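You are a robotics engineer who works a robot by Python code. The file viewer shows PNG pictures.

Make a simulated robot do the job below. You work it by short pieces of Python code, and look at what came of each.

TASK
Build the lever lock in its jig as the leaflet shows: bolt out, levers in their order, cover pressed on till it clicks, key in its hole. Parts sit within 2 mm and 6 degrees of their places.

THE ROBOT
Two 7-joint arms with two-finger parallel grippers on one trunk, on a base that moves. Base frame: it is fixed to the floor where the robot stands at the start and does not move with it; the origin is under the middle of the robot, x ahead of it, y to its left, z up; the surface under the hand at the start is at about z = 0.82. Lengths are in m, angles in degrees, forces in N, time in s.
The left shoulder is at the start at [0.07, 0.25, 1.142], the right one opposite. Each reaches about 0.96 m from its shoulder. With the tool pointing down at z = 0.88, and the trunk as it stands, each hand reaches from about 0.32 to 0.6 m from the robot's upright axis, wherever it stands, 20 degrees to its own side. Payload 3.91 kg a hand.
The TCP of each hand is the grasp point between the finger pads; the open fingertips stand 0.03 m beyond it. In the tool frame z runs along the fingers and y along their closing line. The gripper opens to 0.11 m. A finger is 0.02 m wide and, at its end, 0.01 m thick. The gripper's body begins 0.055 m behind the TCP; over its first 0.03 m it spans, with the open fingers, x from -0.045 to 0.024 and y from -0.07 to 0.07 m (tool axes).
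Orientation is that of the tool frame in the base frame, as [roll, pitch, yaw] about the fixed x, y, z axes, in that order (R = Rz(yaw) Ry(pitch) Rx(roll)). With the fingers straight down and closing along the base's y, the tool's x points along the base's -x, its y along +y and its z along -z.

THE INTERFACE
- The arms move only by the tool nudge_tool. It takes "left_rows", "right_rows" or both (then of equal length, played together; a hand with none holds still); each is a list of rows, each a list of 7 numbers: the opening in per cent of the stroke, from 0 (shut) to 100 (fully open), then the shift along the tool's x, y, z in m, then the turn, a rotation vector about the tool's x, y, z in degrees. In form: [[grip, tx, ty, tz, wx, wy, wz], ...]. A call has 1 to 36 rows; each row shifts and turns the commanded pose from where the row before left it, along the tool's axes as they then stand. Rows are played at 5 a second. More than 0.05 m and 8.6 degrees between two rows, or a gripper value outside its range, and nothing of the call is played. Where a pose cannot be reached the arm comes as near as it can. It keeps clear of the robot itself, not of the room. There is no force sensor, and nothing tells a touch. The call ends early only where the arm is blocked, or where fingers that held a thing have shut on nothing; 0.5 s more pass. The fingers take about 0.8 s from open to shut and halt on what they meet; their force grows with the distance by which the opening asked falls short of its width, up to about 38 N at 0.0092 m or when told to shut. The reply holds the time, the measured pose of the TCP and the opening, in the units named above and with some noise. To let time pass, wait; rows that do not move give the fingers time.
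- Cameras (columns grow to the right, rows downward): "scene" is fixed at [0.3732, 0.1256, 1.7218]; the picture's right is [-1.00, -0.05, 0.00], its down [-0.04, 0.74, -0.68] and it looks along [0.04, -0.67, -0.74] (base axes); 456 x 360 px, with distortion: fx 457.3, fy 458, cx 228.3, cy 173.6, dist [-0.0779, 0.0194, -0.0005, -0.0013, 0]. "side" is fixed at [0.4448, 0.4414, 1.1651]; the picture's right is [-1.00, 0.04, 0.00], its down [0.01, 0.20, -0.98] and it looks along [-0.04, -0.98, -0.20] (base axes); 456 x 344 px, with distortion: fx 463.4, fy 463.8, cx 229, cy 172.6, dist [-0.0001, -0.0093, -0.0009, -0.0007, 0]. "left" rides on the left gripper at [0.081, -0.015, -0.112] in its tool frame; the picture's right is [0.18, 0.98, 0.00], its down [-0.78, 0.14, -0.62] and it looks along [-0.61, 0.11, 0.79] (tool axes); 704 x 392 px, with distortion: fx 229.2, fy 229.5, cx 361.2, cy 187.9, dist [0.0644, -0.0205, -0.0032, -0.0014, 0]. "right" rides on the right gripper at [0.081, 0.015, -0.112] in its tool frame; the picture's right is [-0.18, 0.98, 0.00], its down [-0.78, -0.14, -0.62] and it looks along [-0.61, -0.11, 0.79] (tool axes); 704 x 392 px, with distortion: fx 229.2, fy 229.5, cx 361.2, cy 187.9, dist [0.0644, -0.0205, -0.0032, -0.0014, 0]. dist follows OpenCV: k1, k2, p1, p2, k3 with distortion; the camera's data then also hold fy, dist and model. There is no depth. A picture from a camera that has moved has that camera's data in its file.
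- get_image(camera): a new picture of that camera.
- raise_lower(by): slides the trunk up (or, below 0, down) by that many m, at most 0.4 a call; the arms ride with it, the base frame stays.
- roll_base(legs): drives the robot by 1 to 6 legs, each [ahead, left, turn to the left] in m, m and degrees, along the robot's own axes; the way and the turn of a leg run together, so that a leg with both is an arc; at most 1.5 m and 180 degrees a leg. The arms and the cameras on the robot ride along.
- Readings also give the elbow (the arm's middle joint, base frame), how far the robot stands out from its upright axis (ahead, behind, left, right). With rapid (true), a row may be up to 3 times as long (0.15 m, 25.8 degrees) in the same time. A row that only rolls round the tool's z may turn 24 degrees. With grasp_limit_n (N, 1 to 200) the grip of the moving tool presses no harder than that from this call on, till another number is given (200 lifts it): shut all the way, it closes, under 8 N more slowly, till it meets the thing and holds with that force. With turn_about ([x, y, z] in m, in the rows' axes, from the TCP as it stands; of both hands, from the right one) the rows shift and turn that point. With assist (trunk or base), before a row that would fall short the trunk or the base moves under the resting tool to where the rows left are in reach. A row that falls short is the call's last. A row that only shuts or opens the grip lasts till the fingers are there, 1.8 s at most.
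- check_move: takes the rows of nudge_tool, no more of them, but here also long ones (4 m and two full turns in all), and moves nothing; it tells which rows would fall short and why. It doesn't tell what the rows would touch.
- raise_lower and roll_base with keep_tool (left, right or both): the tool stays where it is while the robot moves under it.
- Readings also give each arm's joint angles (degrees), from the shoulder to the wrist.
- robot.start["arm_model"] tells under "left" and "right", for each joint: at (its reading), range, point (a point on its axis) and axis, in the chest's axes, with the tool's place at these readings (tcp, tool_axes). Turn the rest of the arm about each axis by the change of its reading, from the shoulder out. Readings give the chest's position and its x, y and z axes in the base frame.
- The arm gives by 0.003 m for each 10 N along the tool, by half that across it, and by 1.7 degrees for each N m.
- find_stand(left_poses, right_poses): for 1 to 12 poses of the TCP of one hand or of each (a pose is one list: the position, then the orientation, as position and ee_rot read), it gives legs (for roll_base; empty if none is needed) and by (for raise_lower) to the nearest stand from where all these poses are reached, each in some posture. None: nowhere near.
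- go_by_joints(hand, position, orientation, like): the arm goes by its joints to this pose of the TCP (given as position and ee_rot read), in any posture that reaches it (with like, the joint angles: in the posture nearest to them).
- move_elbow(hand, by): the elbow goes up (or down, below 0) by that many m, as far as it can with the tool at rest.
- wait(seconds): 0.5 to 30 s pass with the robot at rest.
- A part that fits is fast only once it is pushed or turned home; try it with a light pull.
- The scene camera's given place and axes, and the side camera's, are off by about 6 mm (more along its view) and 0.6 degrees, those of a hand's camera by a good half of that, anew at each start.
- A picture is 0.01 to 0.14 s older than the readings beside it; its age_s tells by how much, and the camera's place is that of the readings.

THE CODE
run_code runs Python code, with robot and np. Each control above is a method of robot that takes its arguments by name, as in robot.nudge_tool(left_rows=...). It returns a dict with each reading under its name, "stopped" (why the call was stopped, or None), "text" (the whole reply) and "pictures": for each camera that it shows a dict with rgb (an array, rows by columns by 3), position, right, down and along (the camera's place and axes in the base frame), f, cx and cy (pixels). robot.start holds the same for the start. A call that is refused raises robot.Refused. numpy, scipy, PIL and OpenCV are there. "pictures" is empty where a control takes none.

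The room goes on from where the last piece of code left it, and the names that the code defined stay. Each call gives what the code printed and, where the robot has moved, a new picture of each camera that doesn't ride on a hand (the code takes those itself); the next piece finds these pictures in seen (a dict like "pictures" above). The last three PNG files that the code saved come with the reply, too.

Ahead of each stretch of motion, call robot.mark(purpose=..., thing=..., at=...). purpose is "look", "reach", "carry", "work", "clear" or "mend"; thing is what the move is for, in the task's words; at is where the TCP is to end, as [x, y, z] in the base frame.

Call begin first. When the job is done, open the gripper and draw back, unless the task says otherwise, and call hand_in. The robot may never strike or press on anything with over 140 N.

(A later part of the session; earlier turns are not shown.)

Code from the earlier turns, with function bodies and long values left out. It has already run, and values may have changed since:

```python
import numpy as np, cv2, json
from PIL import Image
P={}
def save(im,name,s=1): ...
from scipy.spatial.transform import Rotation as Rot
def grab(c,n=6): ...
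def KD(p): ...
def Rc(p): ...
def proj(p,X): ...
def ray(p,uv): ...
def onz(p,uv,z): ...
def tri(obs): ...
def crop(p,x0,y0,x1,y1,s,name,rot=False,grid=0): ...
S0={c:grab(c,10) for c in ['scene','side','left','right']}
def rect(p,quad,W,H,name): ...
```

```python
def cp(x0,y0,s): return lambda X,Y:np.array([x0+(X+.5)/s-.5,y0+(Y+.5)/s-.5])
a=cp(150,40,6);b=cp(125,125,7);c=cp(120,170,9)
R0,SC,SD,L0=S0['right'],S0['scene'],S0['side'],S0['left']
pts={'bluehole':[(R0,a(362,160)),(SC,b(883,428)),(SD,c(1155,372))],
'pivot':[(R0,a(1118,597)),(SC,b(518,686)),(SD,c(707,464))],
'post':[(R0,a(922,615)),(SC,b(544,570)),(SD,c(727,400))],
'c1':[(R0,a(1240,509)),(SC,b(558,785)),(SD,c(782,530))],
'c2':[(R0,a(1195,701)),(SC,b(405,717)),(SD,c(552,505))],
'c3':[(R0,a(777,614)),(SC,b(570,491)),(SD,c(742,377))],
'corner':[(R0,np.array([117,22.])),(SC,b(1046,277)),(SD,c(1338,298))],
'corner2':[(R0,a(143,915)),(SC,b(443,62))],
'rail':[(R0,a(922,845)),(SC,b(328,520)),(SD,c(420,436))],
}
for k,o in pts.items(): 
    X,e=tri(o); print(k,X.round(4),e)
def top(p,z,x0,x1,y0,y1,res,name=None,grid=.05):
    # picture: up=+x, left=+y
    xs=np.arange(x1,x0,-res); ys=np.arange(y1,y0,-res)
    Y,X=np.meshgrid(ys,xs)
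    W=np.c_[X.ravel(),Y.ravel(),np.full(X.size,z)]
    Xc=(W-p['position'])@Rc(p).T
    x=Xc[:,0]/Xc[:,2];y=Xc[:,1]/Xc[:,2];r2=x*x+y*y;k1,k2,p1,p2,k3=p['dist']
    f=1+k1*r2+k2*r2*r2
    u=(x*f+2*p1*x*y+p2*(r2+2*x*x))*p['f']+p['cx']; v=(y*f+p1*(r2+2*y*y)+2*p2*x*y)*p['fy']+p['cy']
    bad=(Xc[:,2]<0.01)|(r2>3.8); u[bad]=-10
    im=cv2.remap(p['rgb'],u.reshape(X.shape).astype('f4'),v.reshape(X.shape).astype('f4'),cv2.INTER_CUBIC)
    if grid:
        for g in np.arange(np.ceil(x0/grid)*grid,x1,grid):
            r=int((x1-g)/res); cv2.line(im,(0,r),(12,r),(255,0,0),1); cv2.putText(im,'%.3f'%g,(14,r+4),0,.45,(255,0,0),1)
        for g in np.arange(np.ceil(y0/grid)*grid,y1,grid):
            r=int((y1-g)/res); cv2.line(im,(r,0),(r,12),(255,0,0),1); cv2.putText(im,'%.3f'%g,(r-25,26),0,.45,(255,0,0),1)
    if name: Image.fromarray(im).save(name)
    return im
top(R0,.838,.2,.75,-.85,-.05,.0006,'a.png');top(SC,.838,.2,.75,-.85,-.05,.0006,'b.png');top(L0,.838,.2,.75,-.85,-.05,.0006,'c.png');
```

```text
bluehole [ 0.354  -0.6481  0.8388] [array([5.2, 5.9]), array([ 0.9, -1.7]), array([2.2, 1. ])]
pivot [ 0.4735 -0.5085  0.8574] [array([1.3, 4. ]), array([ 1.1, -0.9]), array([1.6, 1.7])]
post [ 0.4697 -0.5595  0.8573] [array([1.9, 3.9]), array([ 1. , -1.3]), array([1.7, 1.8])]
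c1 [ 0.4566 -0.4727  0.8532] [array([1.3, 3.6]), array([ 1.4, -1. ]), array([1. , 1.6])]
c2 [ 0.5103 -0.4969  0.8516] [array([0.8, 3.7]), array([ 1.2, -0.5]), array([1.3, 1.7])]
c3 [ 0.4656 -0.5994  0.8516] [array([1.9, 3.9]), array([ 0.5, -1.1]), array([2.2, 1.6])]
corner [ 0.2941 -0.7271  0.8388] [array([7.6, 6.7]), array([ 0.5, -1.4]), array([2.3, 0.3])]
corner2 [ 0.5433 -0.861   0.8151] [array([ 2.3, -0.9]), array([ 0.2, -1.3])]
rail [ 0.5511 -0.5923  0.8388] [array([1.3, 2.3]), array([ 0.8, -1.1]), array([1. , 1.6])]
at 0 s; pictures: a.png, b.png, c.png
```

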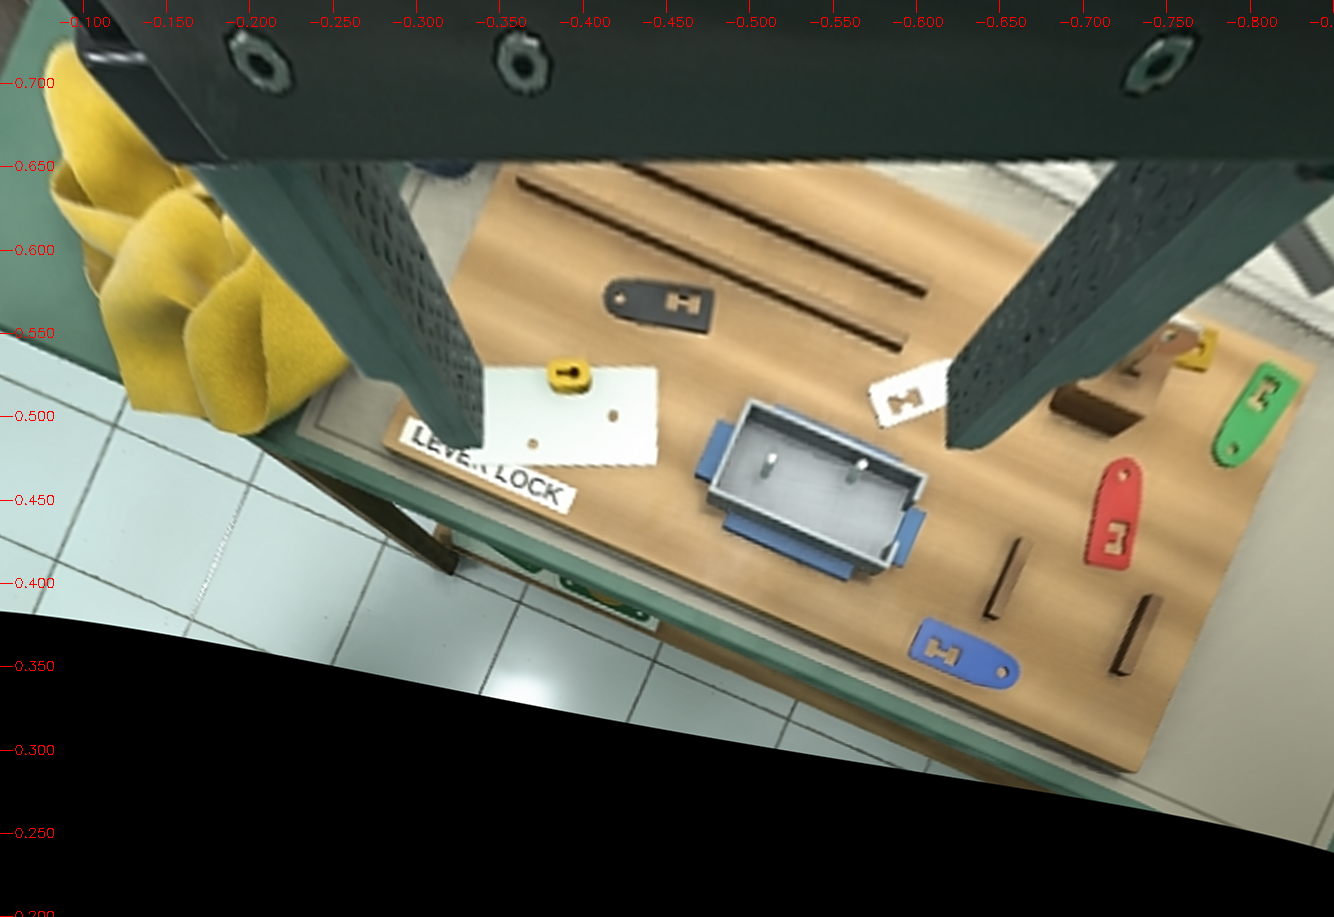

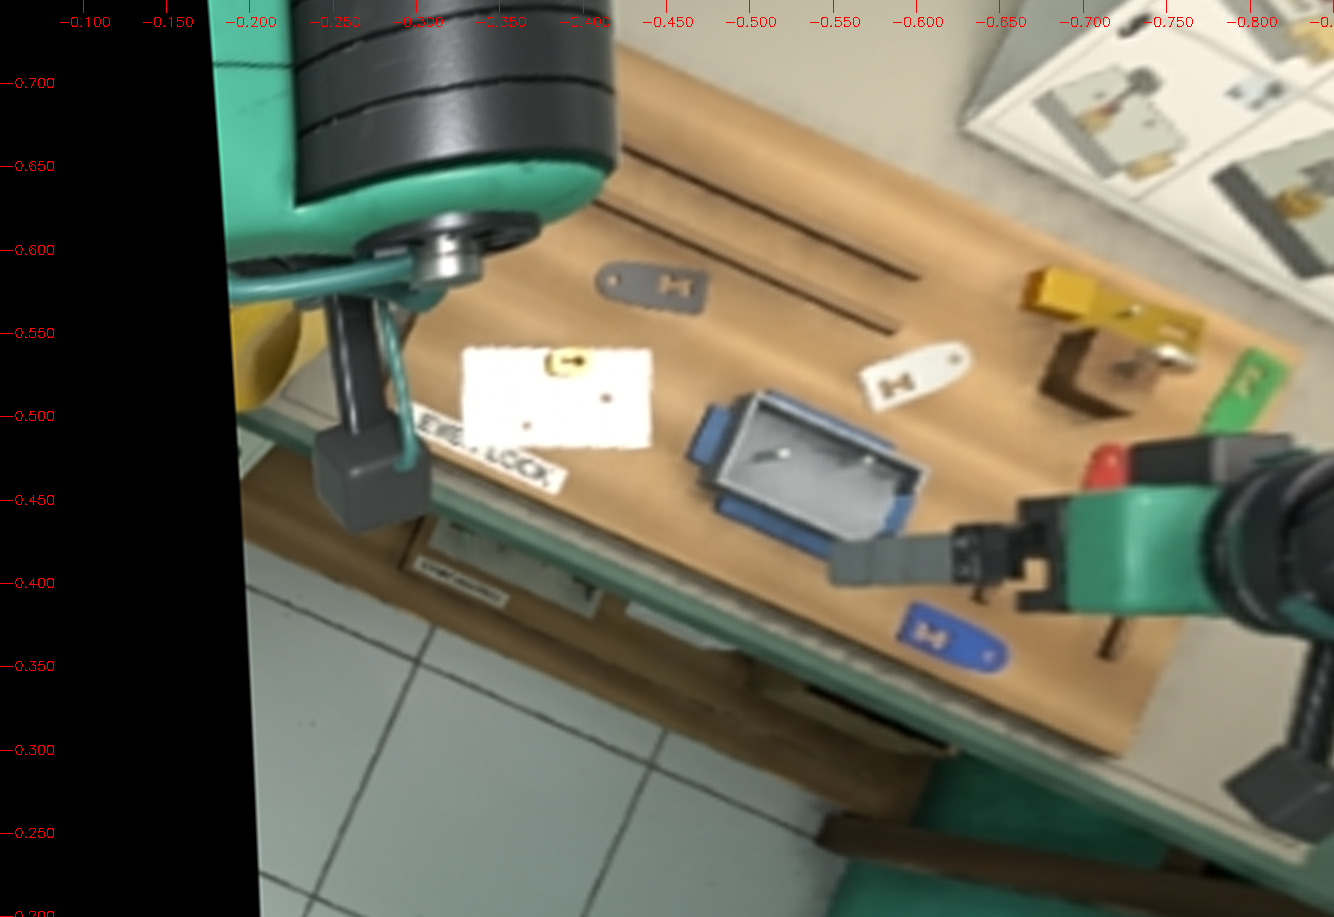

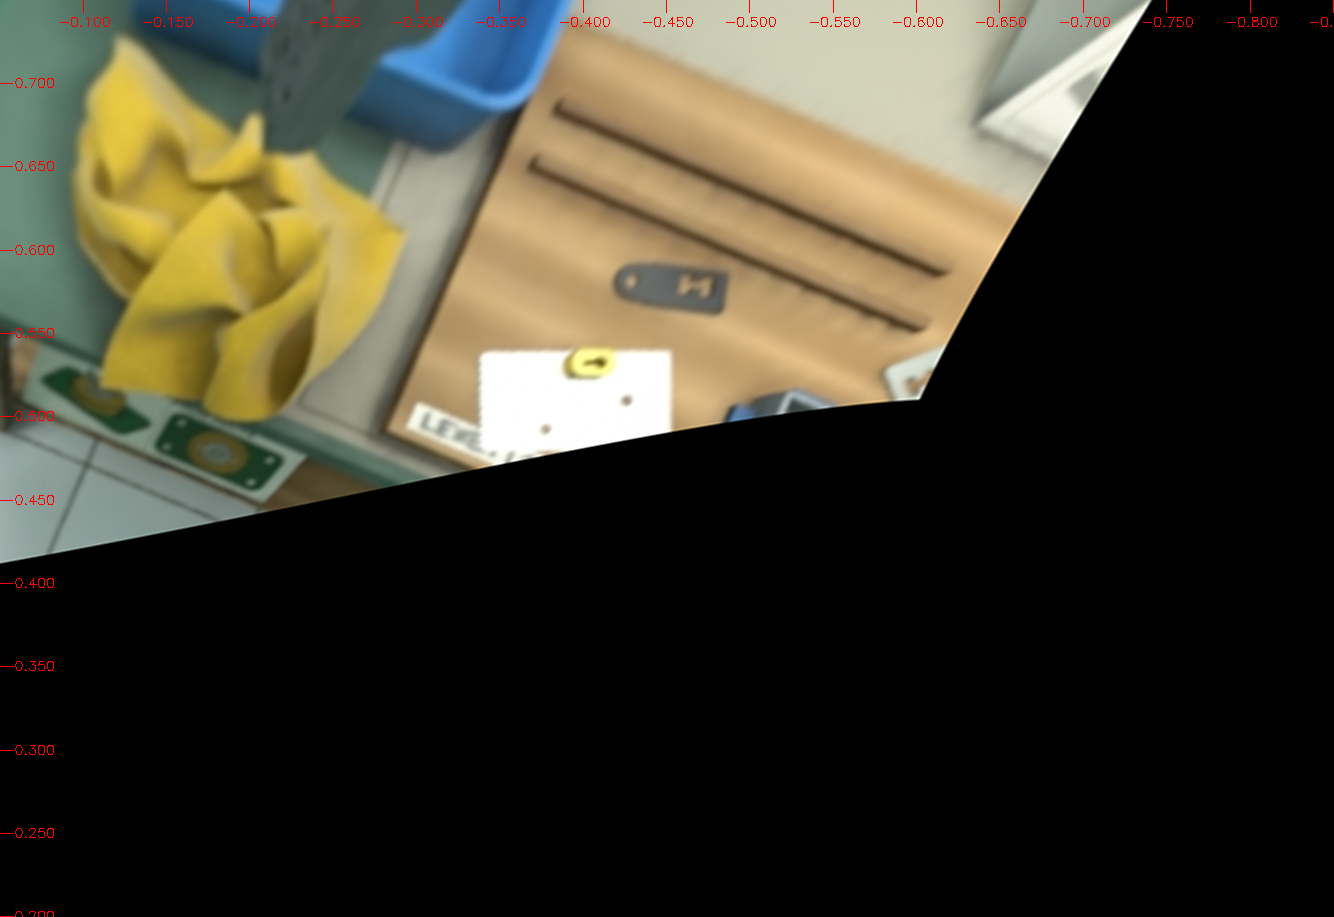

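```python
def Rpsi(psi): return Rot.from_euler('xyz',[180,0,180+psi],degrees=True).as_matrix()
def pose(x,y,z,psi): return [x,y,z,180,0,(180+psi+180)%360-180]
poses=[pose(.56,-.71,.865,-108),pose(.45,-.55,.87,-294),pose(.355,-.63,.865,-288),pose(.465,-.52,.87,-114),pose(.52,-.6,.865,-250),pose(.445,-.72,.865,-191),pose(.57,-.44,.865,-97),pose(.5,-.8,.865,-32),pose(.525,-.39,.865,-270),pose(.525,-.72,.92,-108)]
r=robot.find_stand(right_poses=poses); print(r['text'])
crop(R0,180,135,310,250,8,'a.png',grid=10)
crop(R0,425,105,555,220,8,'b.png',grid=10)
crop(SD,120,20,300,160,7,'c.png',grid=10)
ps=[robot.get_image(camera='right')['pictures']['right'] for i in range(10)]
print(np.array([np.r_[p['position'],p['along']] for p in ps]))
```

```text
legs: [[0.075, -0.075, 0.0]]
by: 0.0
[[ 0.3164 -0.4417  1.1861  0.6037 -0.1094 -0.7896]
 [ 0.3164 -0.4417  1.1861  0.6037 -0.1094 -0.7896]
 [ 0.3164 -0.4417  1.1861  0.6037 -0.1094 -0.7896]
 [ 0.3164 -0.4417  1.1861  0.6037 -0.1094 -0.7896]
 [ 0.3164 -0.4417  1.1861  0.6037 -0.1094 -0.7896]
 [ 0.3164 -0.4417  1.1861  0.6037 -0.1094 -0.7896]
 [ 0.3164 -0.4417  1.1861  0.6037 -0.1094 -0.7896]
 [ 0.3164 -0.4417  1.1861  0.6037 -0.1094 -0.7896]
 [ 0.3164 -0.4417  1.1861  0.6037 -0.1094 -0.7896]
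 [ 0.3164 -0.4417  1.1861  0.6037 -0.1094 -0.7896]]
at 0 s; pictures: scene, side, a.png, b.png, c.png
```

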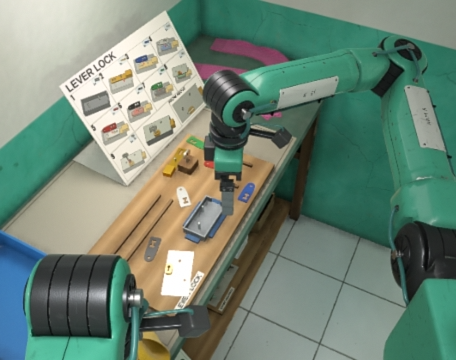

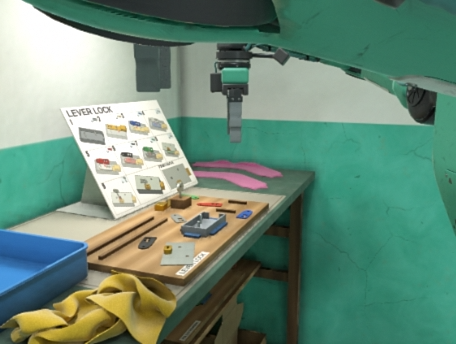

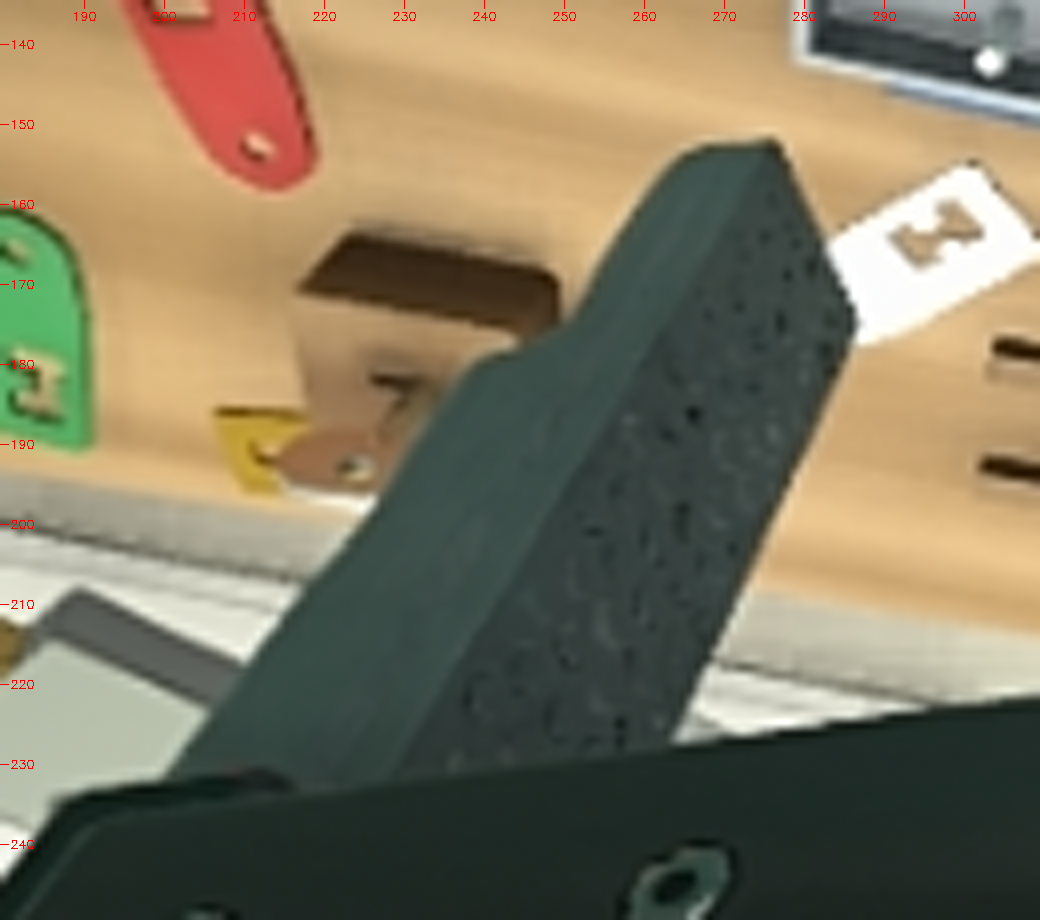

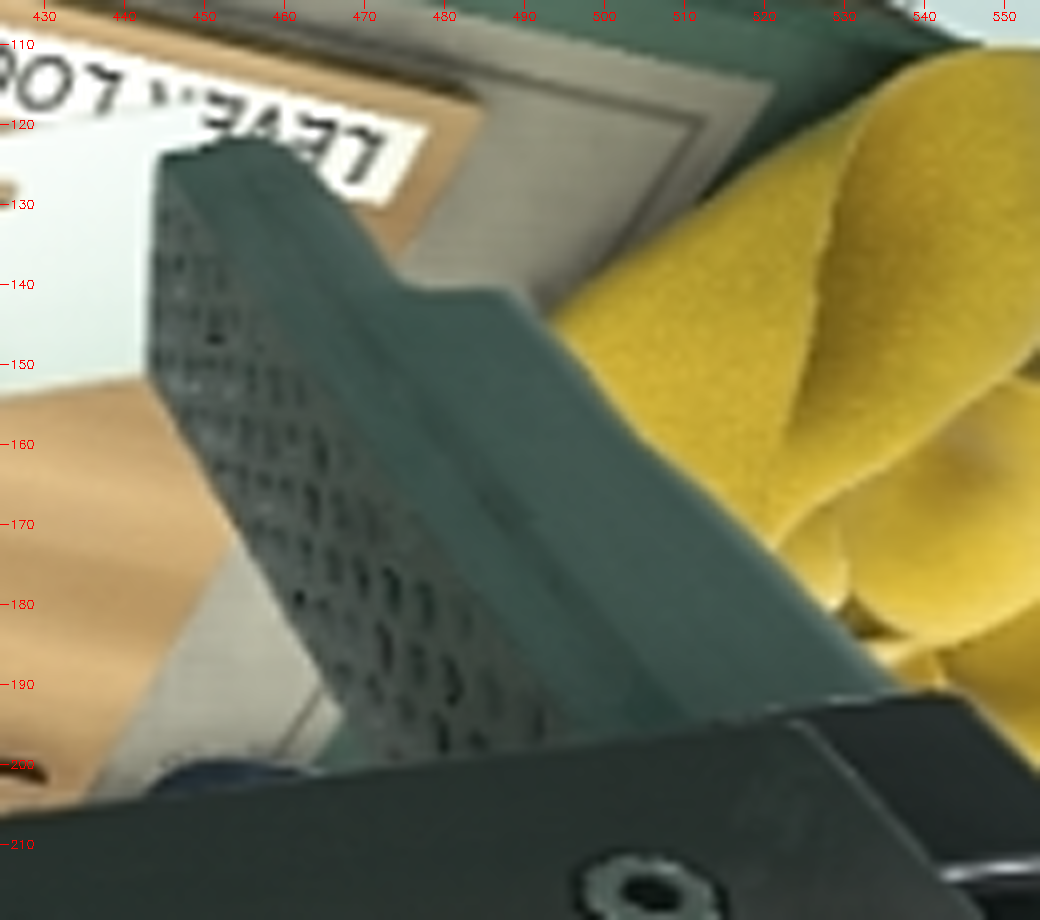

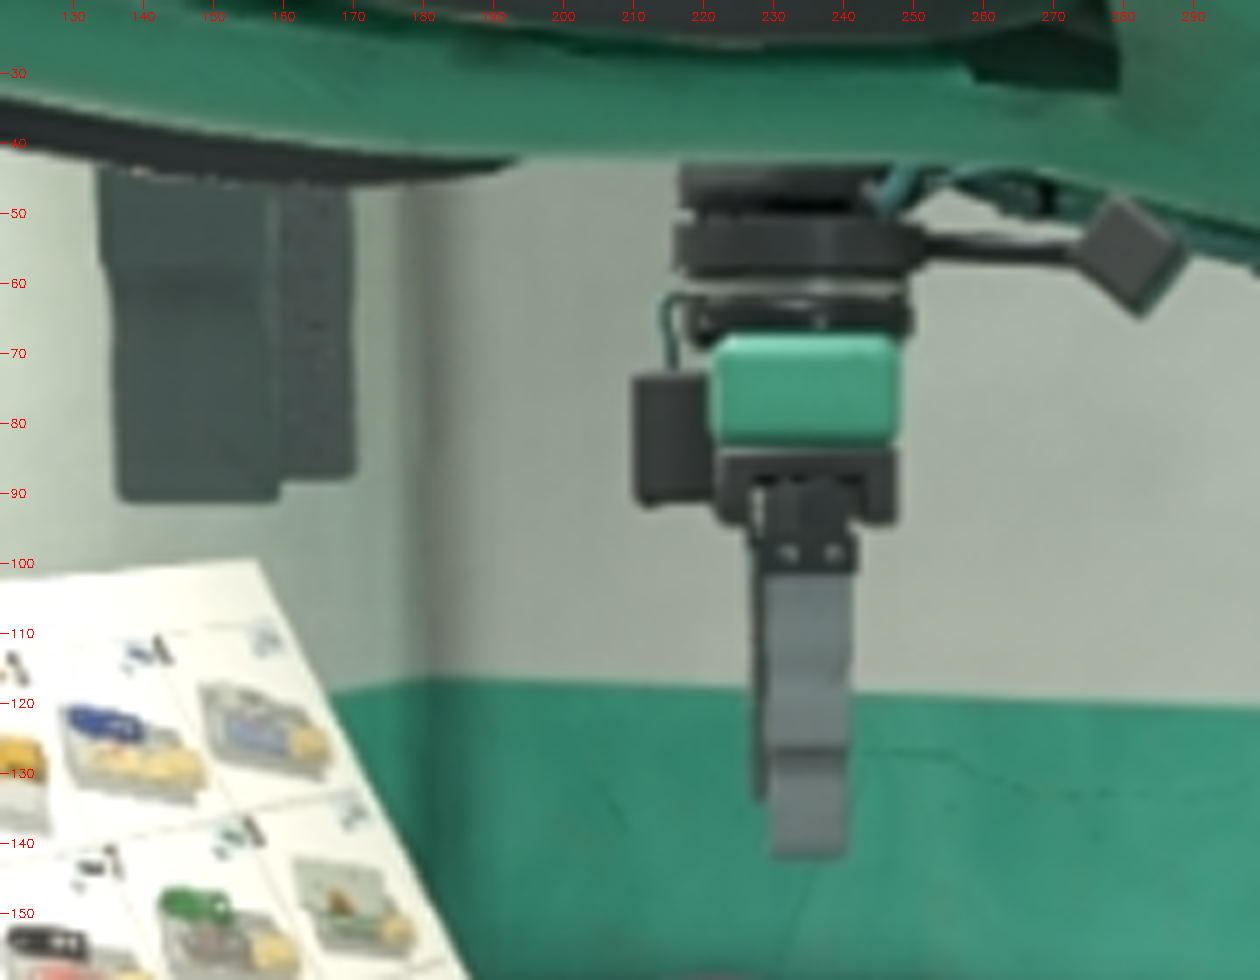

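```python
def rows_for(p0,psi0,way,grip=50):
    rows=[];p=np.array(p0);ps=psi0
    for x,y,z,psi in way:
        n=int(np.ceil(abs(psi-ps)/100)) or 1
        q=np.array([x,y,z]); dp=(q-p)/n; da=(psi-ps)/n
        for i in range(n):
            t=Rpsi(ps).T@dp; rows.append([grip,*t,0,0,-da]); ps+=da
        p=q
    return [[float(v) for v in r] for r in rows]
way=[(.56,-.71,.95,-108),(.56,-.71,.865,-108),(.56,-.71,.95,-108),(.45,-.55,.93,-294),(.45,-.55,.87,-294),(.355,-.63,.865,-288),(.465,-.52,.87,-114),(.57,-.44,.865,-97),(.465,-.52,.87,-114),(.5,-.8,.95,-32),(.5,-.8,.865,-32)]
for sh in [(0,0),(.075,-.075),(.07,-.11),(.05,-.14)]:
    w=[(x-sh[0],y-sh[1],z,p) for x,y,z,p in way]
    r=robot.check_move(right_rows=rows_for([.3969,-.4585,1.0751],0,w)); print(sh,r['text'])
```

```text
(0, 0) every row is in reach
(0.075, -0.075) every row is in reach
(0.07, -0.11) every row is in reach
(0.05, -0.14) every row is in reach
at 0 s; pictures: scene, side
```

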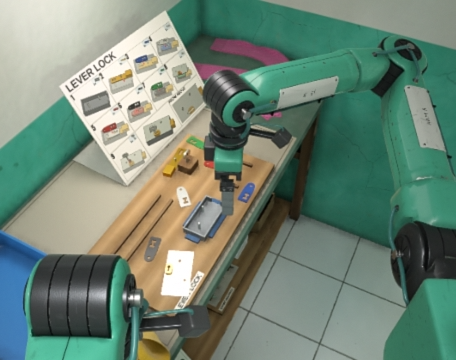

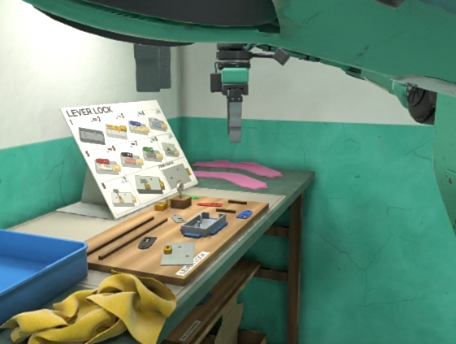

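```python
for k,(u,v) in {'TL':([59,86],[61,107]),'TR':([166,10],[156,99]),'BR':([211,102],[198,183]),'BL':([126,185],[115,218]),
 'keytop':(b(428,185),c(540,105)),'blk1':(b(455,313),c(577,277)),'blk2':(b(511,243),c(642,245)),'blk3':(b(370,285),c(457,268)),'blk1b':(b(458,348),c(577,352)),
 'boltH1':(b(263,332),c(313,322)),'boltH2':(b(318,349),c(390,328)),'boltH2b':(b(320,365),c(390,367))}.items():
    X,e=tri([(SC,np.array(u,float)),(SD,np.array(v,float))]); print(k,X.round(4),e)
way=[(.465,-.52,.9,-114),(.52,-.6,.865,-250),(.465,-.52,.9,-114),(.445,-.72,.865,-191),(.465,-.52,.9,-114),(.525,-.39,.865,-270),(.445,-.52,.885,-114),(.52,-.72,.97,-108),(.52,-.72,.91,-108)]
print(robot.check_move(right_rows=rows_for([.3969,-.4585,1.0751],0,way))['text'])
az=np.radians(10.3);tl=np.radians(37.9)
al=np.array([-np.sin(tl)*np.cos(az),-np.sin(tl)*np.sin(az),np.cos(tl)]);ri=np.array([-np.sin(az),np.cos(az),0]);dn=np.cross(al,ri)
T0=dict(R0,position=np.array([.081,.015,-.112]),right=ri,down=dn,along=al)
print(proj(T0,[[.01,-.055,.03],[-.01,-.055,.03],[.01,.055,.03],[-.01,.055,.03]]))
for uv in [(276.5,151.5),(266,153),(251,175),(238,181),(221,205),(444.3,124),(457,121.5),(475,140),(488,141),(505,160)]:
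    d=ray(T0,uv)[0];t=(.01-.081)/d[0];print(uv,(T0['position']+t*d).round(4))
```

```text
TL [ 0.8088 -0.7034  1.0903] [array([-0.8, -0.1]), array([0.8, 0.2])]
TR [ 0.6182 -1.0663  1.091 ] [array([-2.3, -0.3]), array([2. , 0.3])]
BR [ 0.4879 -0.9796  0.8351] [array([-1.1, -0.1]), array([1.1, 0.1])]
BL [ 0.6793 -0.6346  0.8308] [array([-0.3, -0. ]), array([0.3, 0. ])]
keytop [ 0.5259 -0.6904  0.9072] [array([-0.8, -0.1]), array([0.8, 0.1])]
blk1 [ 0.5157 -0.668   0.864 ] [array([-0.5, -0.1]), array([0.5, 0.1])]
blk2 [ 0.4993 -0.7058  0.8629] [array([-0.7, -0.1]), array([0.7, 0.1])]
blk3 [ 0.5493 -0.6811  0.8632] [array([-0.7, -0.1]), array([0.7, 0.1])]
blk1b [ 0.5163 -0.6709  0.8418] [array([-0.5, -0.1]), array([0.5, 0.1])]
boltH1 [ 0.5877 -0.6652  0.8527] [array([-0.6, -0.1]), array([0.6, 0.1])]
boltH2 [ 0.566  -0.6576  0.8529] [array([-0.5, -0.1]), array([0.6, 0.1])]
boltH2b [ 0.5667 -0.6603  0.8411] [array([-0.5, -0.1]), array([0.5, 0.1])]
every row is in reach
[[281.17493328 156.10766152]
 [291.70248063 178.96878323]
 [441.301395   129.55331577]
 [440.18884106 156.18584483]]
(276.5, 151.5) [ 0.01   -0.061   0.0384]
(266, 153) [ 0.01   -0.0691  0.0386]
(251, 175) [ 0.01   -0.0695  0.0104]
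(238, 181) [ 0.01   -0.076   0.0054]
(221, 205) [ 0.01   -0.0757 -0.0169]
(444.3, 124) [0.01   0.0588 0.0372]
(457, 121.5) [0.01   0.0671 0.0376]
(475, 140) [0.01   0.0683 0.0098]
(488, 141) [0.01   0.0738 0.0064]
(505, 160) [ 0.01    0.0733 -0.0138]
at 0 s; pictures: scene, side
```

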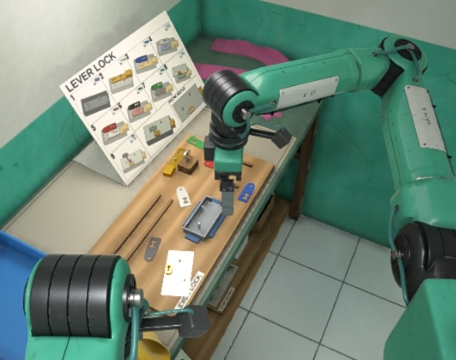

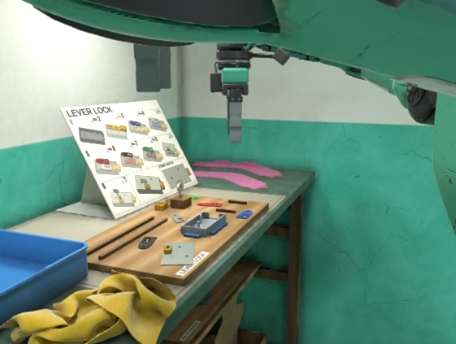

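```python
CMD={'p':np.array([.3969,-.4585,1.0751]),'R':Rpsi(0),'psi':0.,'g':100.}
LOG=[];V={}
def send(rows,**kw):
    rows=[[float(v) for v in r] for r in rows]
    r=robot.nudge_tool(right_rows=rows,**kw)
    for w in rows:
        CMD['p']=CMD['p']+CMD['R']@np.array(w[1:4]); CMD['R']=CMD['R']@Rot.from_rotvec(w[4:7],degrees=True).as_matrix(); CMD['g']=w[0]; CMD['psi']-=w[6]
    LOG.append((dict(CMD),{k:v for k,v in r.items() if k not in('pictures',)}))
    print('t',r['clock'],'stopped',r['stopped'],'cmd',CMD['p'].round(4),round(CMD['psi'],2),'meas',r['right_position'],r['right_ee_rot'],'w',r['right_width'],'q7',r['right_joint angles'][-1])
    if r['stopped']: print(r['text'])
    return r
def plan(way,g=None,v=.03,w=8.4,n=None):
    """way: list of (x,y,z,psi); smooth rows through them"""
    P=np.array([np.r_[CMD['p'],CMD['psi']]]+[list(q) for q in way],float)
    seg=np.maximum(np.linalg.norm(np.diff(P[:,:3],axis=0),axis=1)/v,np.abs(np.diff(P[:,3]))/w)+1e-9
    s=np.r_[0,np.cumsum(seg)]
    N=n or int(np.ceil(s[-1]+1))
    wt=np.ones(N)
    if N>2: wt[0]=.55;wt[-1]=.45
    t=np.r_[0,np.cumsum(wt)]/wt.sum()*s[-1]
    Q=np.array([np.interp(t,s,P[:,i]) for i in range(4)]).T
    g0=CMD['g']; g=g0 if g is None else g
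    rows=[];R=CMD['R']
    for i in range(N):
        d=Q[i+1]-Q[i]; rv=R.T@np.array([0,0,d[3]]); 
        if abs(rv[0])+abs(rv[1])<1e-7: rv[:2]=0
        rows.append([g0+(g-g0)*min(1,(i+1)/max(1,N-1)),*(R.T@d[:3]),*rv]); R=R@Rot.from_rotvec(rv,degrees=True).as_matrix()
    return rows
def go(way,g=None,v=.03,w=8.4,n=None,**kw): return send(plan(way,g,v,w,n),**kw)
def shot(name,n=6):
    p=grab('right',n); p['cmd']=dict(CMD); p['log']=LOG[-1][1] if LOG else None; V[name]=p; return p
R0['cmd']=dict(CMD);R0['log']={k:v for k,v in robot.start.items() if k!='pictures'};V['v0']=R0
robot.mark(purpose='reach',thing='bolt',at=[.565,-.69,.87])
r=go([(.44,-.50,.98,-32)]); print(r['text']); shot('v1')
save(V['v1']['rgb'],'a.png',2)
print({k:v for k,v in V['v1'].items() if k in('position','right','down','along')})
```

```text
t 2.0 stopped None cmd [ 0.44 -0.5   0.98] -32.0 meas [0.4385, -0.4969, 0.9809] [179.9, -0.3, 148.3] w 0.11 q7 -121.5
clock: 2.0
left_position: [0.4999, -0.0471, 1.1802]
left_ee_rot: [179.9, -0.1, 179.9]
left_width: 0.1099
left_joint angles: [102.4, 9.5, -70.0, 91.6, -76.3, 111.2, -93.2]
left_elbow: [0.4574, 0.2951, 1.234]
right_position: [0.4385, -0.4969, 0.9809]
right_ee_rot: [179.9, -0.3, 148.3]
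right_width: 0.11
right_joint angles: [-6.8, 100.0, 4.8, 116.1, -81.8, 83.7, -121.5]
right_elbow: [0.0968, -0.6424, 1.2136]
right joints allow a turn about the tool's z of: [320.0, -50.0]
trunk travel left (down, up): [-0.577, 0.363]
robot x, y, heading: [-0.0011, -0.0012, 0.2]
stands out: [0.547, 0.29, 0.367, 0.723]
chest position: [0.0045, -0.004, 1.1417]
chest axes: [[1.0, 0.0, -0.0033], [0.0, 1.0, 0.0019], [0.0033, -0.0019, 1.0]]
{'position': array([ 0.3795, -0.4434,  1.0913]), 'right': array([6.690e-01, 7.432e-01, 7.000e-04]), 'down': array([ 0.5888, -0.5305,  0.6098]), 'along': array([ 0.4536, -0.4076, -0.7926])}
at 2 s; pictures: scene, side, a.png
```

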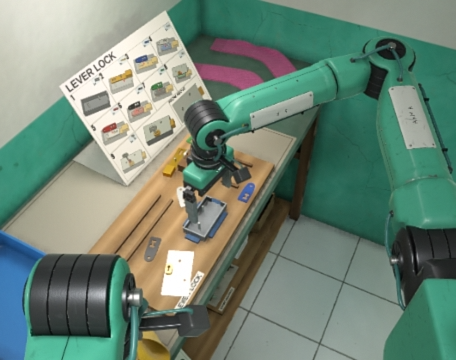

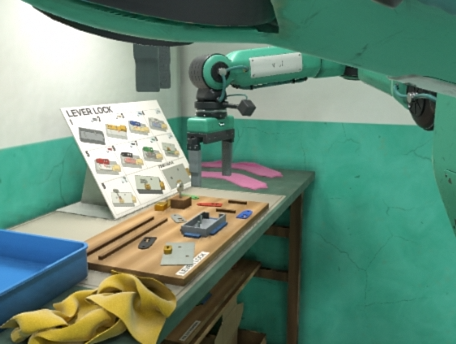

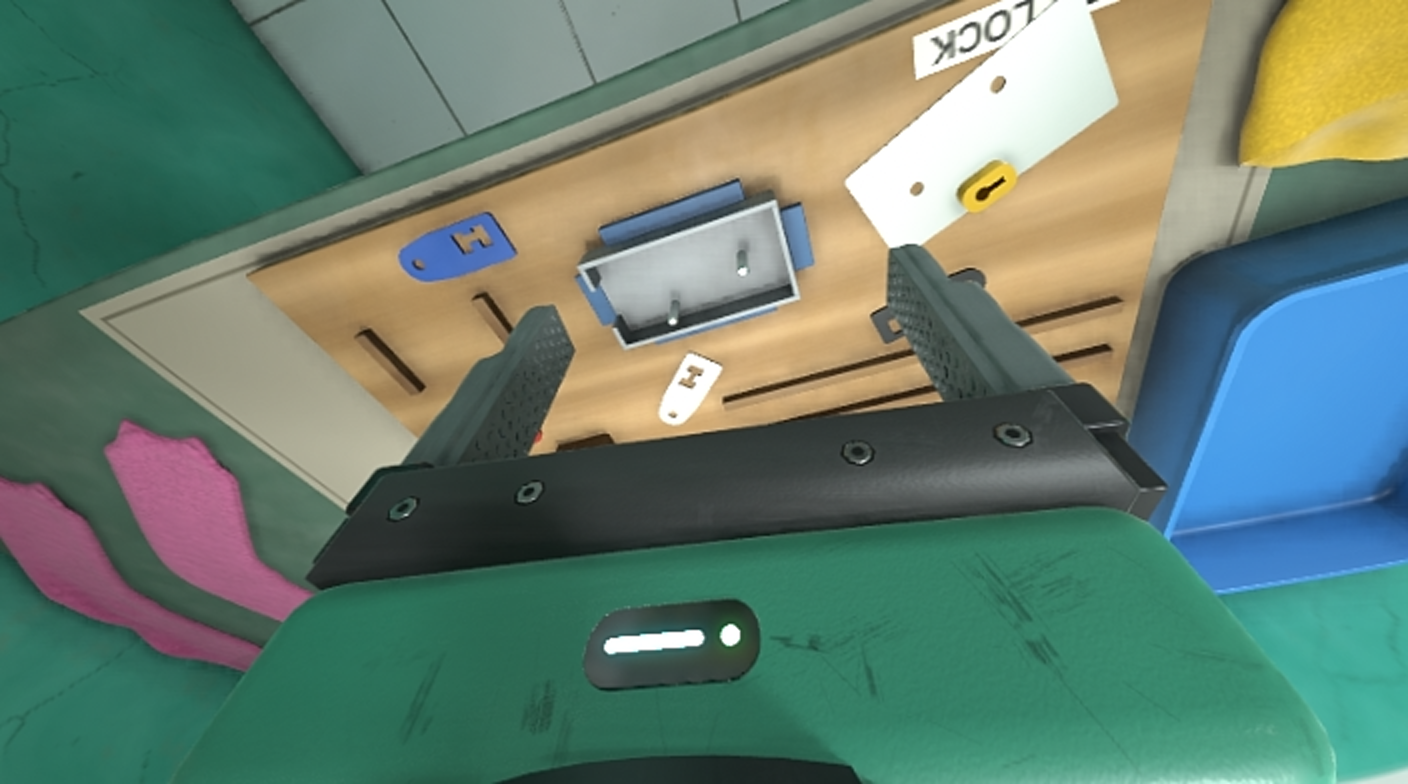

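```python
Mn=np.array([ri,dn,al]);tn=np.array([.081,.015,-.112])
def toolpose(p):
    R=Rc(p).T@Mn; return p['position']-R@tn,R
def show(name):
    p=V[name];t,R=toolpose(p);L=p['log']
    Rm=Rot.from_euler('xyz',L['right_ee_rot'],degrees=True).as_matrix()
    print(name,'fromcam',t.round(4),Rot.from_matrix(R).as_euler('xyz',degrees=True).round(2),'meas',L['right_position'],L['right_ee_rot'],'mount',(Rm.T@(p['position']-L['right_position'])).round(4))
r=go([(.48,-.57,.925,-72)]); shot('v2')
for k in V: show(k)
save(V['v2']['rgb'],'a.png',2)
```

```text
t 3.7 stopped None cmd [ 0.48  -0.57   0.925] -72.0 meas [0.479, -0.5666, 0.9246] [180.0, -0.2, 107.8] w 0.11 q7 -93.0
v0 fromcam [ 0.3973 -0.4566  1.074 ] [-1.7999e+02 -5.0000e-02 -1.7995e+02] meas [0.3969, -0.4585, 1.0751] [-180.0, -0.1, 180.0] mount [ 0.0807  0.0168 -0.1109]
v1 fromcam [ 0.4401 -0.4982  0.9788] [179.9   -0.31 148.31] meas [0.4385, -0.4969, 0.9809] [179.9, -0.3, 148.3] mount [ 0.0789  0.0147 -0.11  ]
v2 fromcam [ 0.477  -0.5676  0.9245] [-1.7999e+02 -1.4000e-01  1.0790e+02] meas [0.479, -0.5666, 0.9246] [180.0, -0.2, 107.8] mount [ 0.0808  0.0127 -0.1118]
at 4 s; pictures: scene, side, a.png
```

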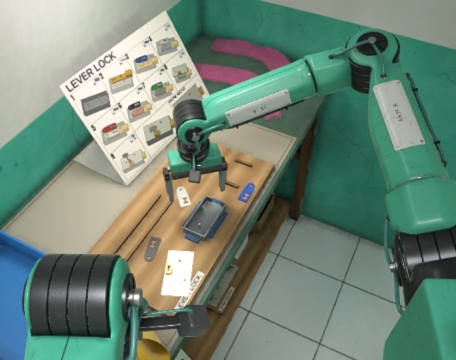

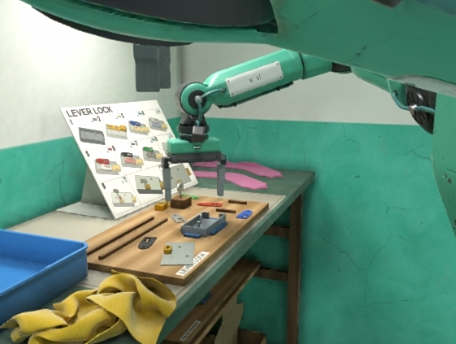

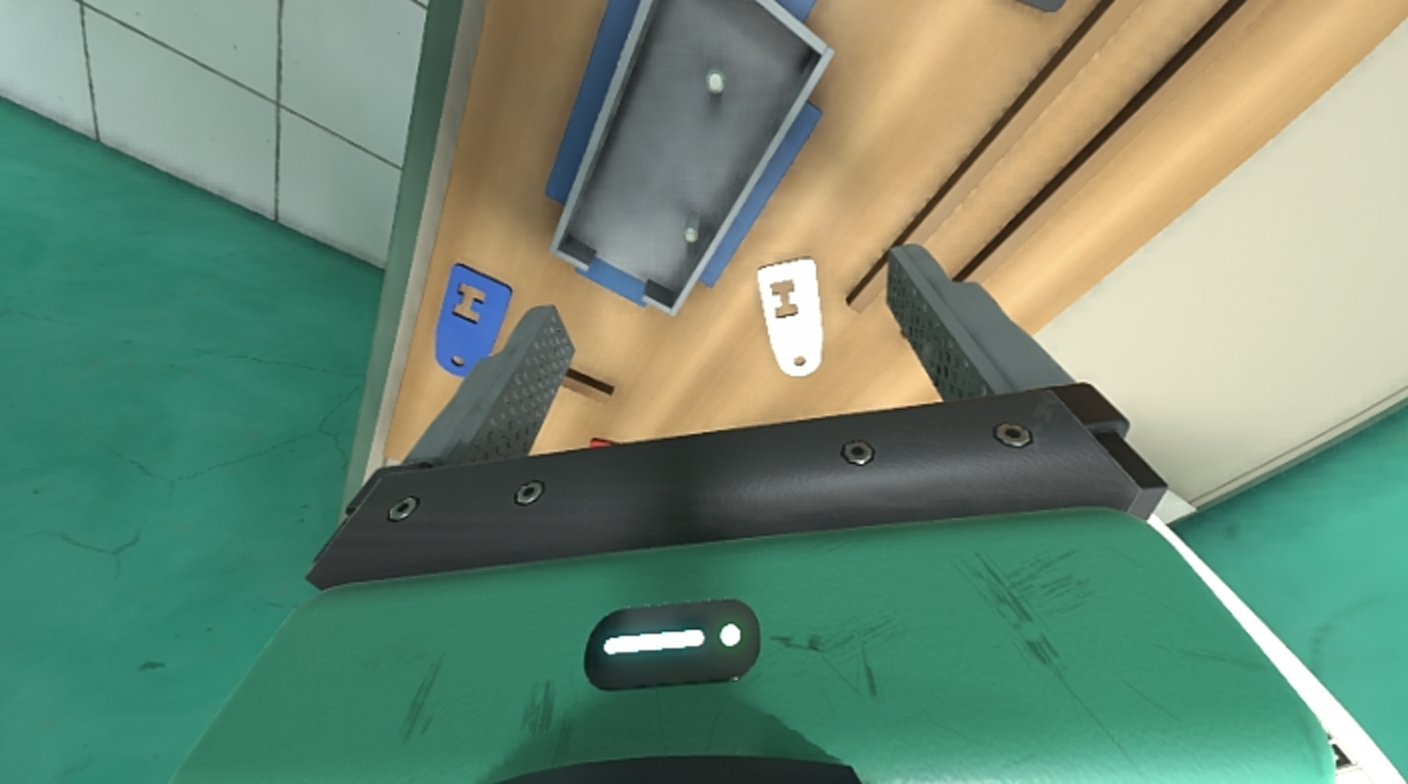

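```python
for i in range(4):
    r=robot.get_image(camera='right');p=r['pictures']['right'];print(p['position'],p['along'],p['right'],p['age_s'])
print(r['text'], r.keys())
print(V['v2']['position'],V['v2']['along'])
p=robot.get_image(camera='left')['pictures']['left'];print(p['position'],p['along'],L0['position'],L0['along'])
print(LOG[-1][1]['text'])
r=robot.check_move(right_rows=[[100,0,0,0,0,0,0]]);print(r.keys())
```

```text
[ 0.4665 -0.4862  1.0367] [ 0.0805 -0.6071 -0.7906] [ 9.913e-01  1.322e-01 -6.000e-04] 0.033
[ 0.4665 -0.4862  1.0367] [ 0.0805 -0.6071 -0.7906] [ 9.913e-01  1.322e-01 -6.000e-04] 0.033
[ 0.4665 -0.4862  1.0367] [ 0.0805 -0.6071 -0.7906] [ 9.913e-01  1.322e-01 -6.000e-04] 0.033
[ 0.4665 -0.4862  1.0367] [ 0.0805 -0.6071 -0.7906] [ 9.913e-01  1.322e-01 -6.000e-04] 0.033
taken dict_keys(['stopped', 'text', 'taken', 'pictures'])
[ 0.4665 -0.4862  1.0367] [ 0.0805 -0.6071 -0.7906]
[ 0.4187 -0.0625  1.291 ] [ 0.6022  0.1117 -0.7904] [ 0.4183 -0.0622  1.2908] [ 0.603  0.111 -0.79 ]
clock: 3.7
left_position: [0.4999, -0.047, 1.1802]
left_ee_rot: [179.9, -0.1, 179.9]
left_width: 0.1099
left_joint angles: [102.4, 9.5, -70.0, 91.6, -76.3, 111.2, -93.1]
left_elbow: [0.4555, 0.2987, 1.2328]
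right_position: [0.479, -0.5666, 0.9246]
right_ee_rot: [180.0, -0.2, 107.8]
right_width: 0.11
right_joint angles: [-22.8, 104.2, 7.9, 102.6, -80.0, 72.1, -93.0]
right_elbow: [0.1255, -0.6375, 1.226]
right joints allow a turn about the tool's z of: [300.0, -80.0]
trunk travel left (down, up): [-0.577, 0.363]
robot x, y, heading: [-0.0011, -0.0012, 0.2]
stands out: [0.548, 0.29, 0.367, 0.713]
chest position: [0.0048, -0.004, 1.1417]
chest axes: [[1.0, 0.0, -0.0035], [0.0, 1.0, 0.0019], [0.0035, -0.0019, 1.0]]
dict_keys(['stopped', 'text', 'every row is in reach', 'pictures'])
at 4 s; pictures: scene, side
```

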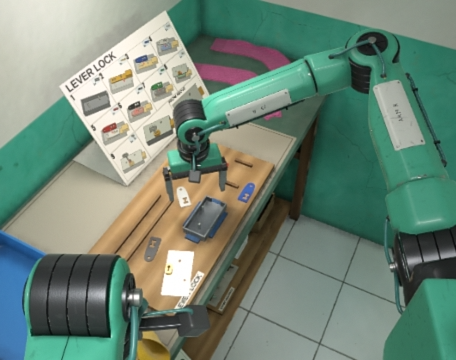

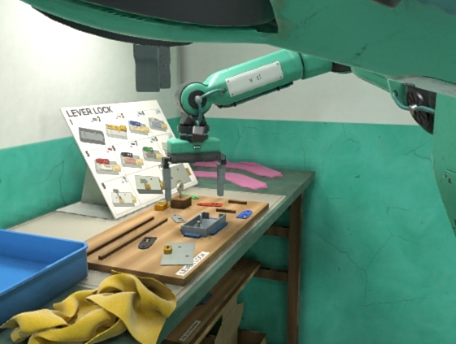

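```python
r=go([(.53,-.635,.95,-95),(.56,-.70,.95,-108)],g=45); shot('v3'); show('v3')
save(V['v3']['rgb'],'a.png',2)
crop(V['v3'],270,50,450,220,7,'b.png',grid=10)
```

```text
t 5.4 stopped None cmd [ 0.56 -0.7   0.95] -108.0 meas [0.5602, -0.6979, 0.9495] [180.0, 0.0, 72.2] w 0.0495 q7 -84.2
v3 fromcam [ 0.5601 -0.698   0.95  ] [-1.800e+02  5.000e-02  7.226e+01] meas [0.5602, -0.6979, 0.9495] [180.0, 0.0, 72.2] mount [ 0.081   0.0148 -0.1124]
at 5 s; pictures: scene, side, a.png, b.png
```

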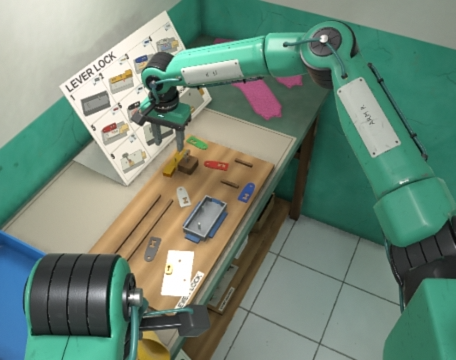

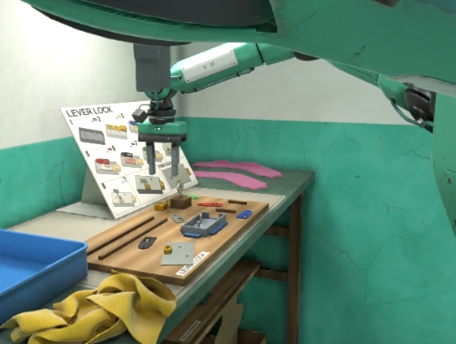

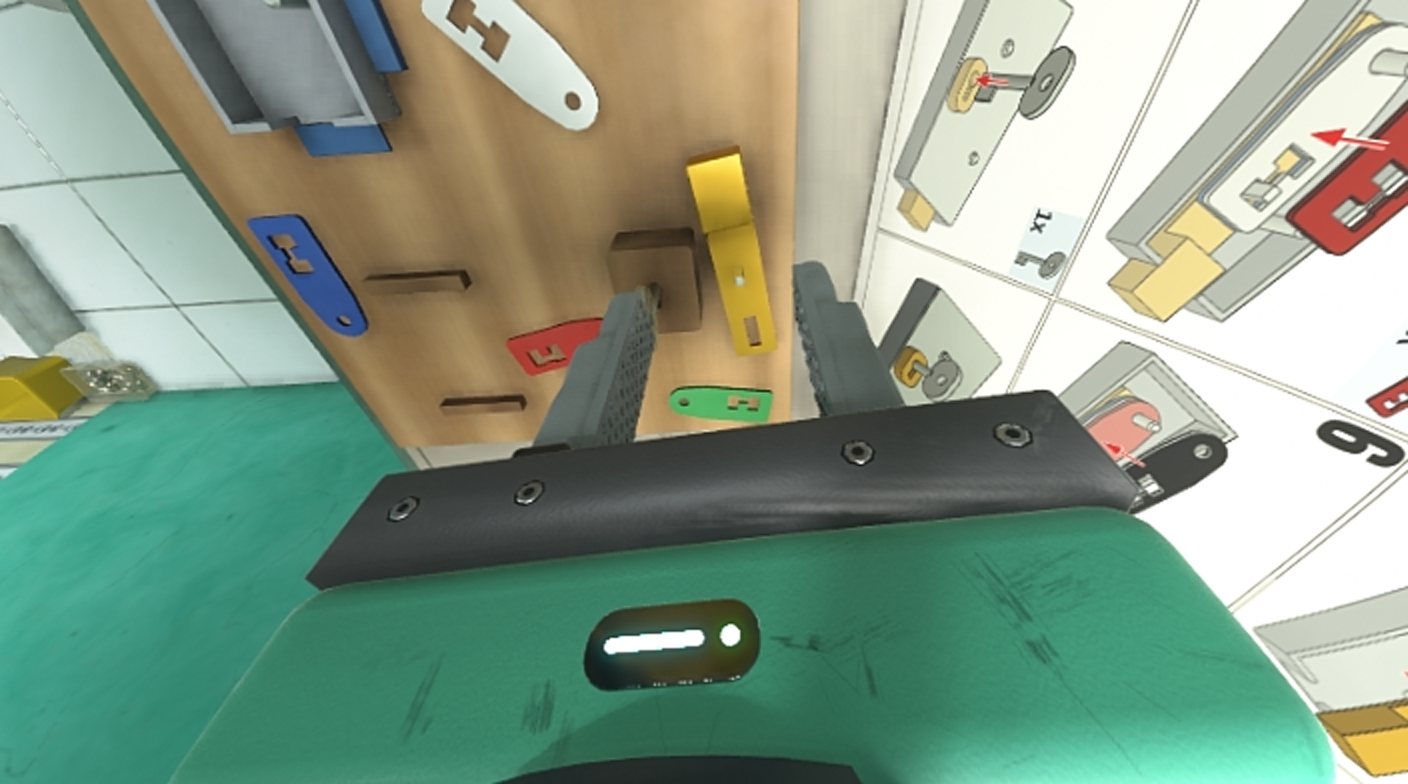

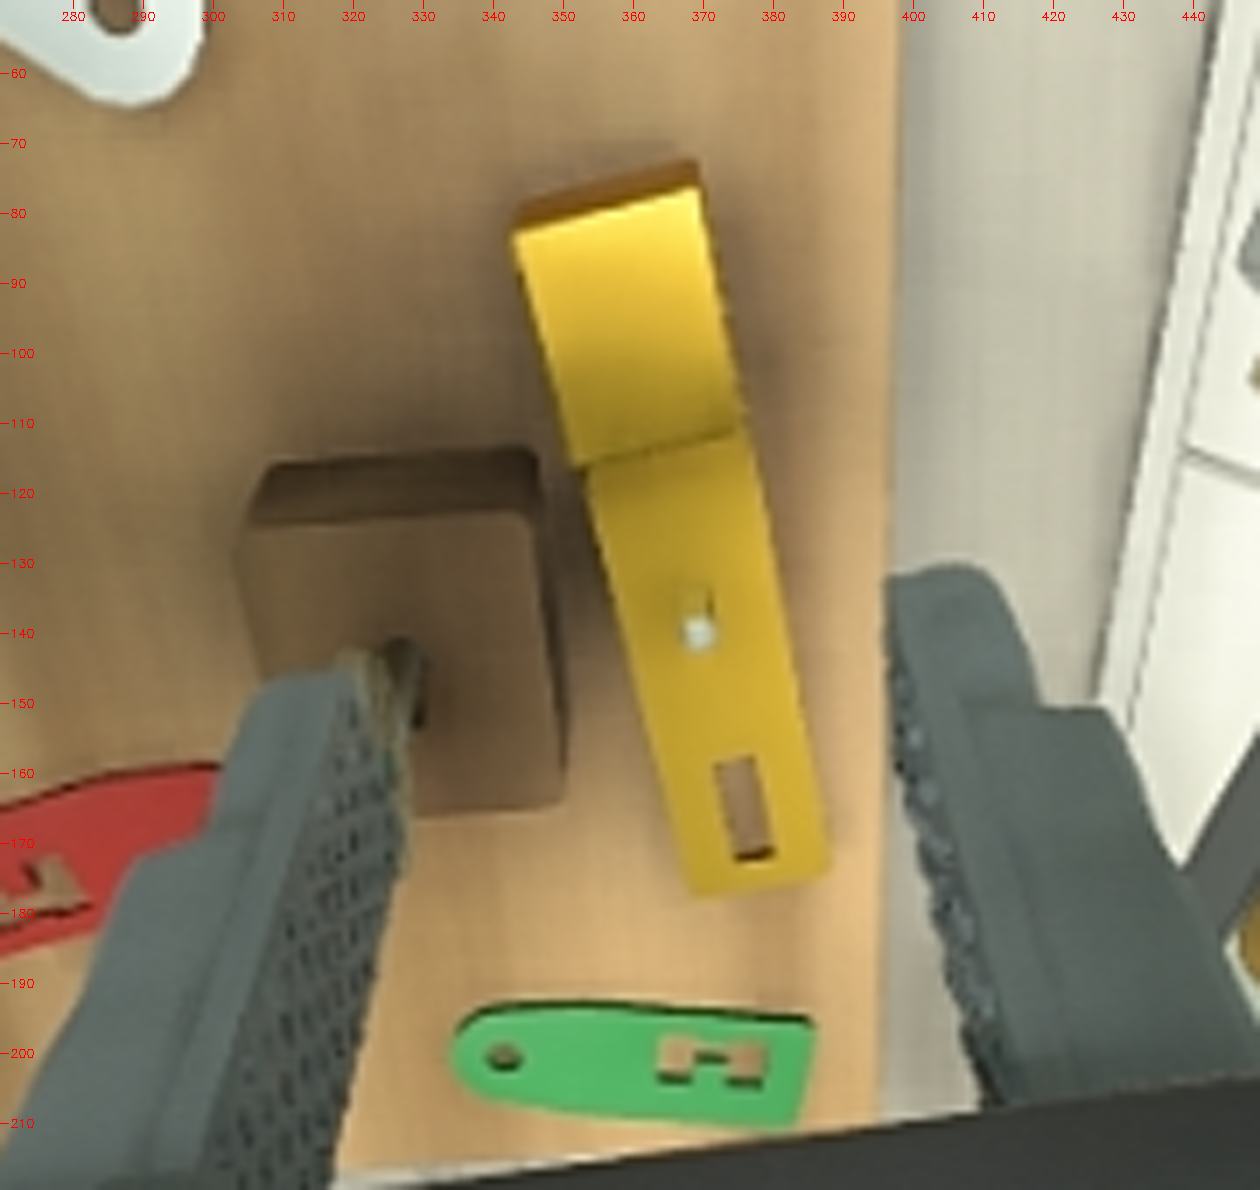

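```python
crop(V['v1'],170,80,420,220,6,'a.png',grid=10)
crop(V['v2'],205,0,445,200,6,'b.png',grid=10)
crop(V['v3'],80,0,320,230,6,'c.png',grid=10)
```

```text
at 5 s; pictures: a.png, b.png, c.png
```

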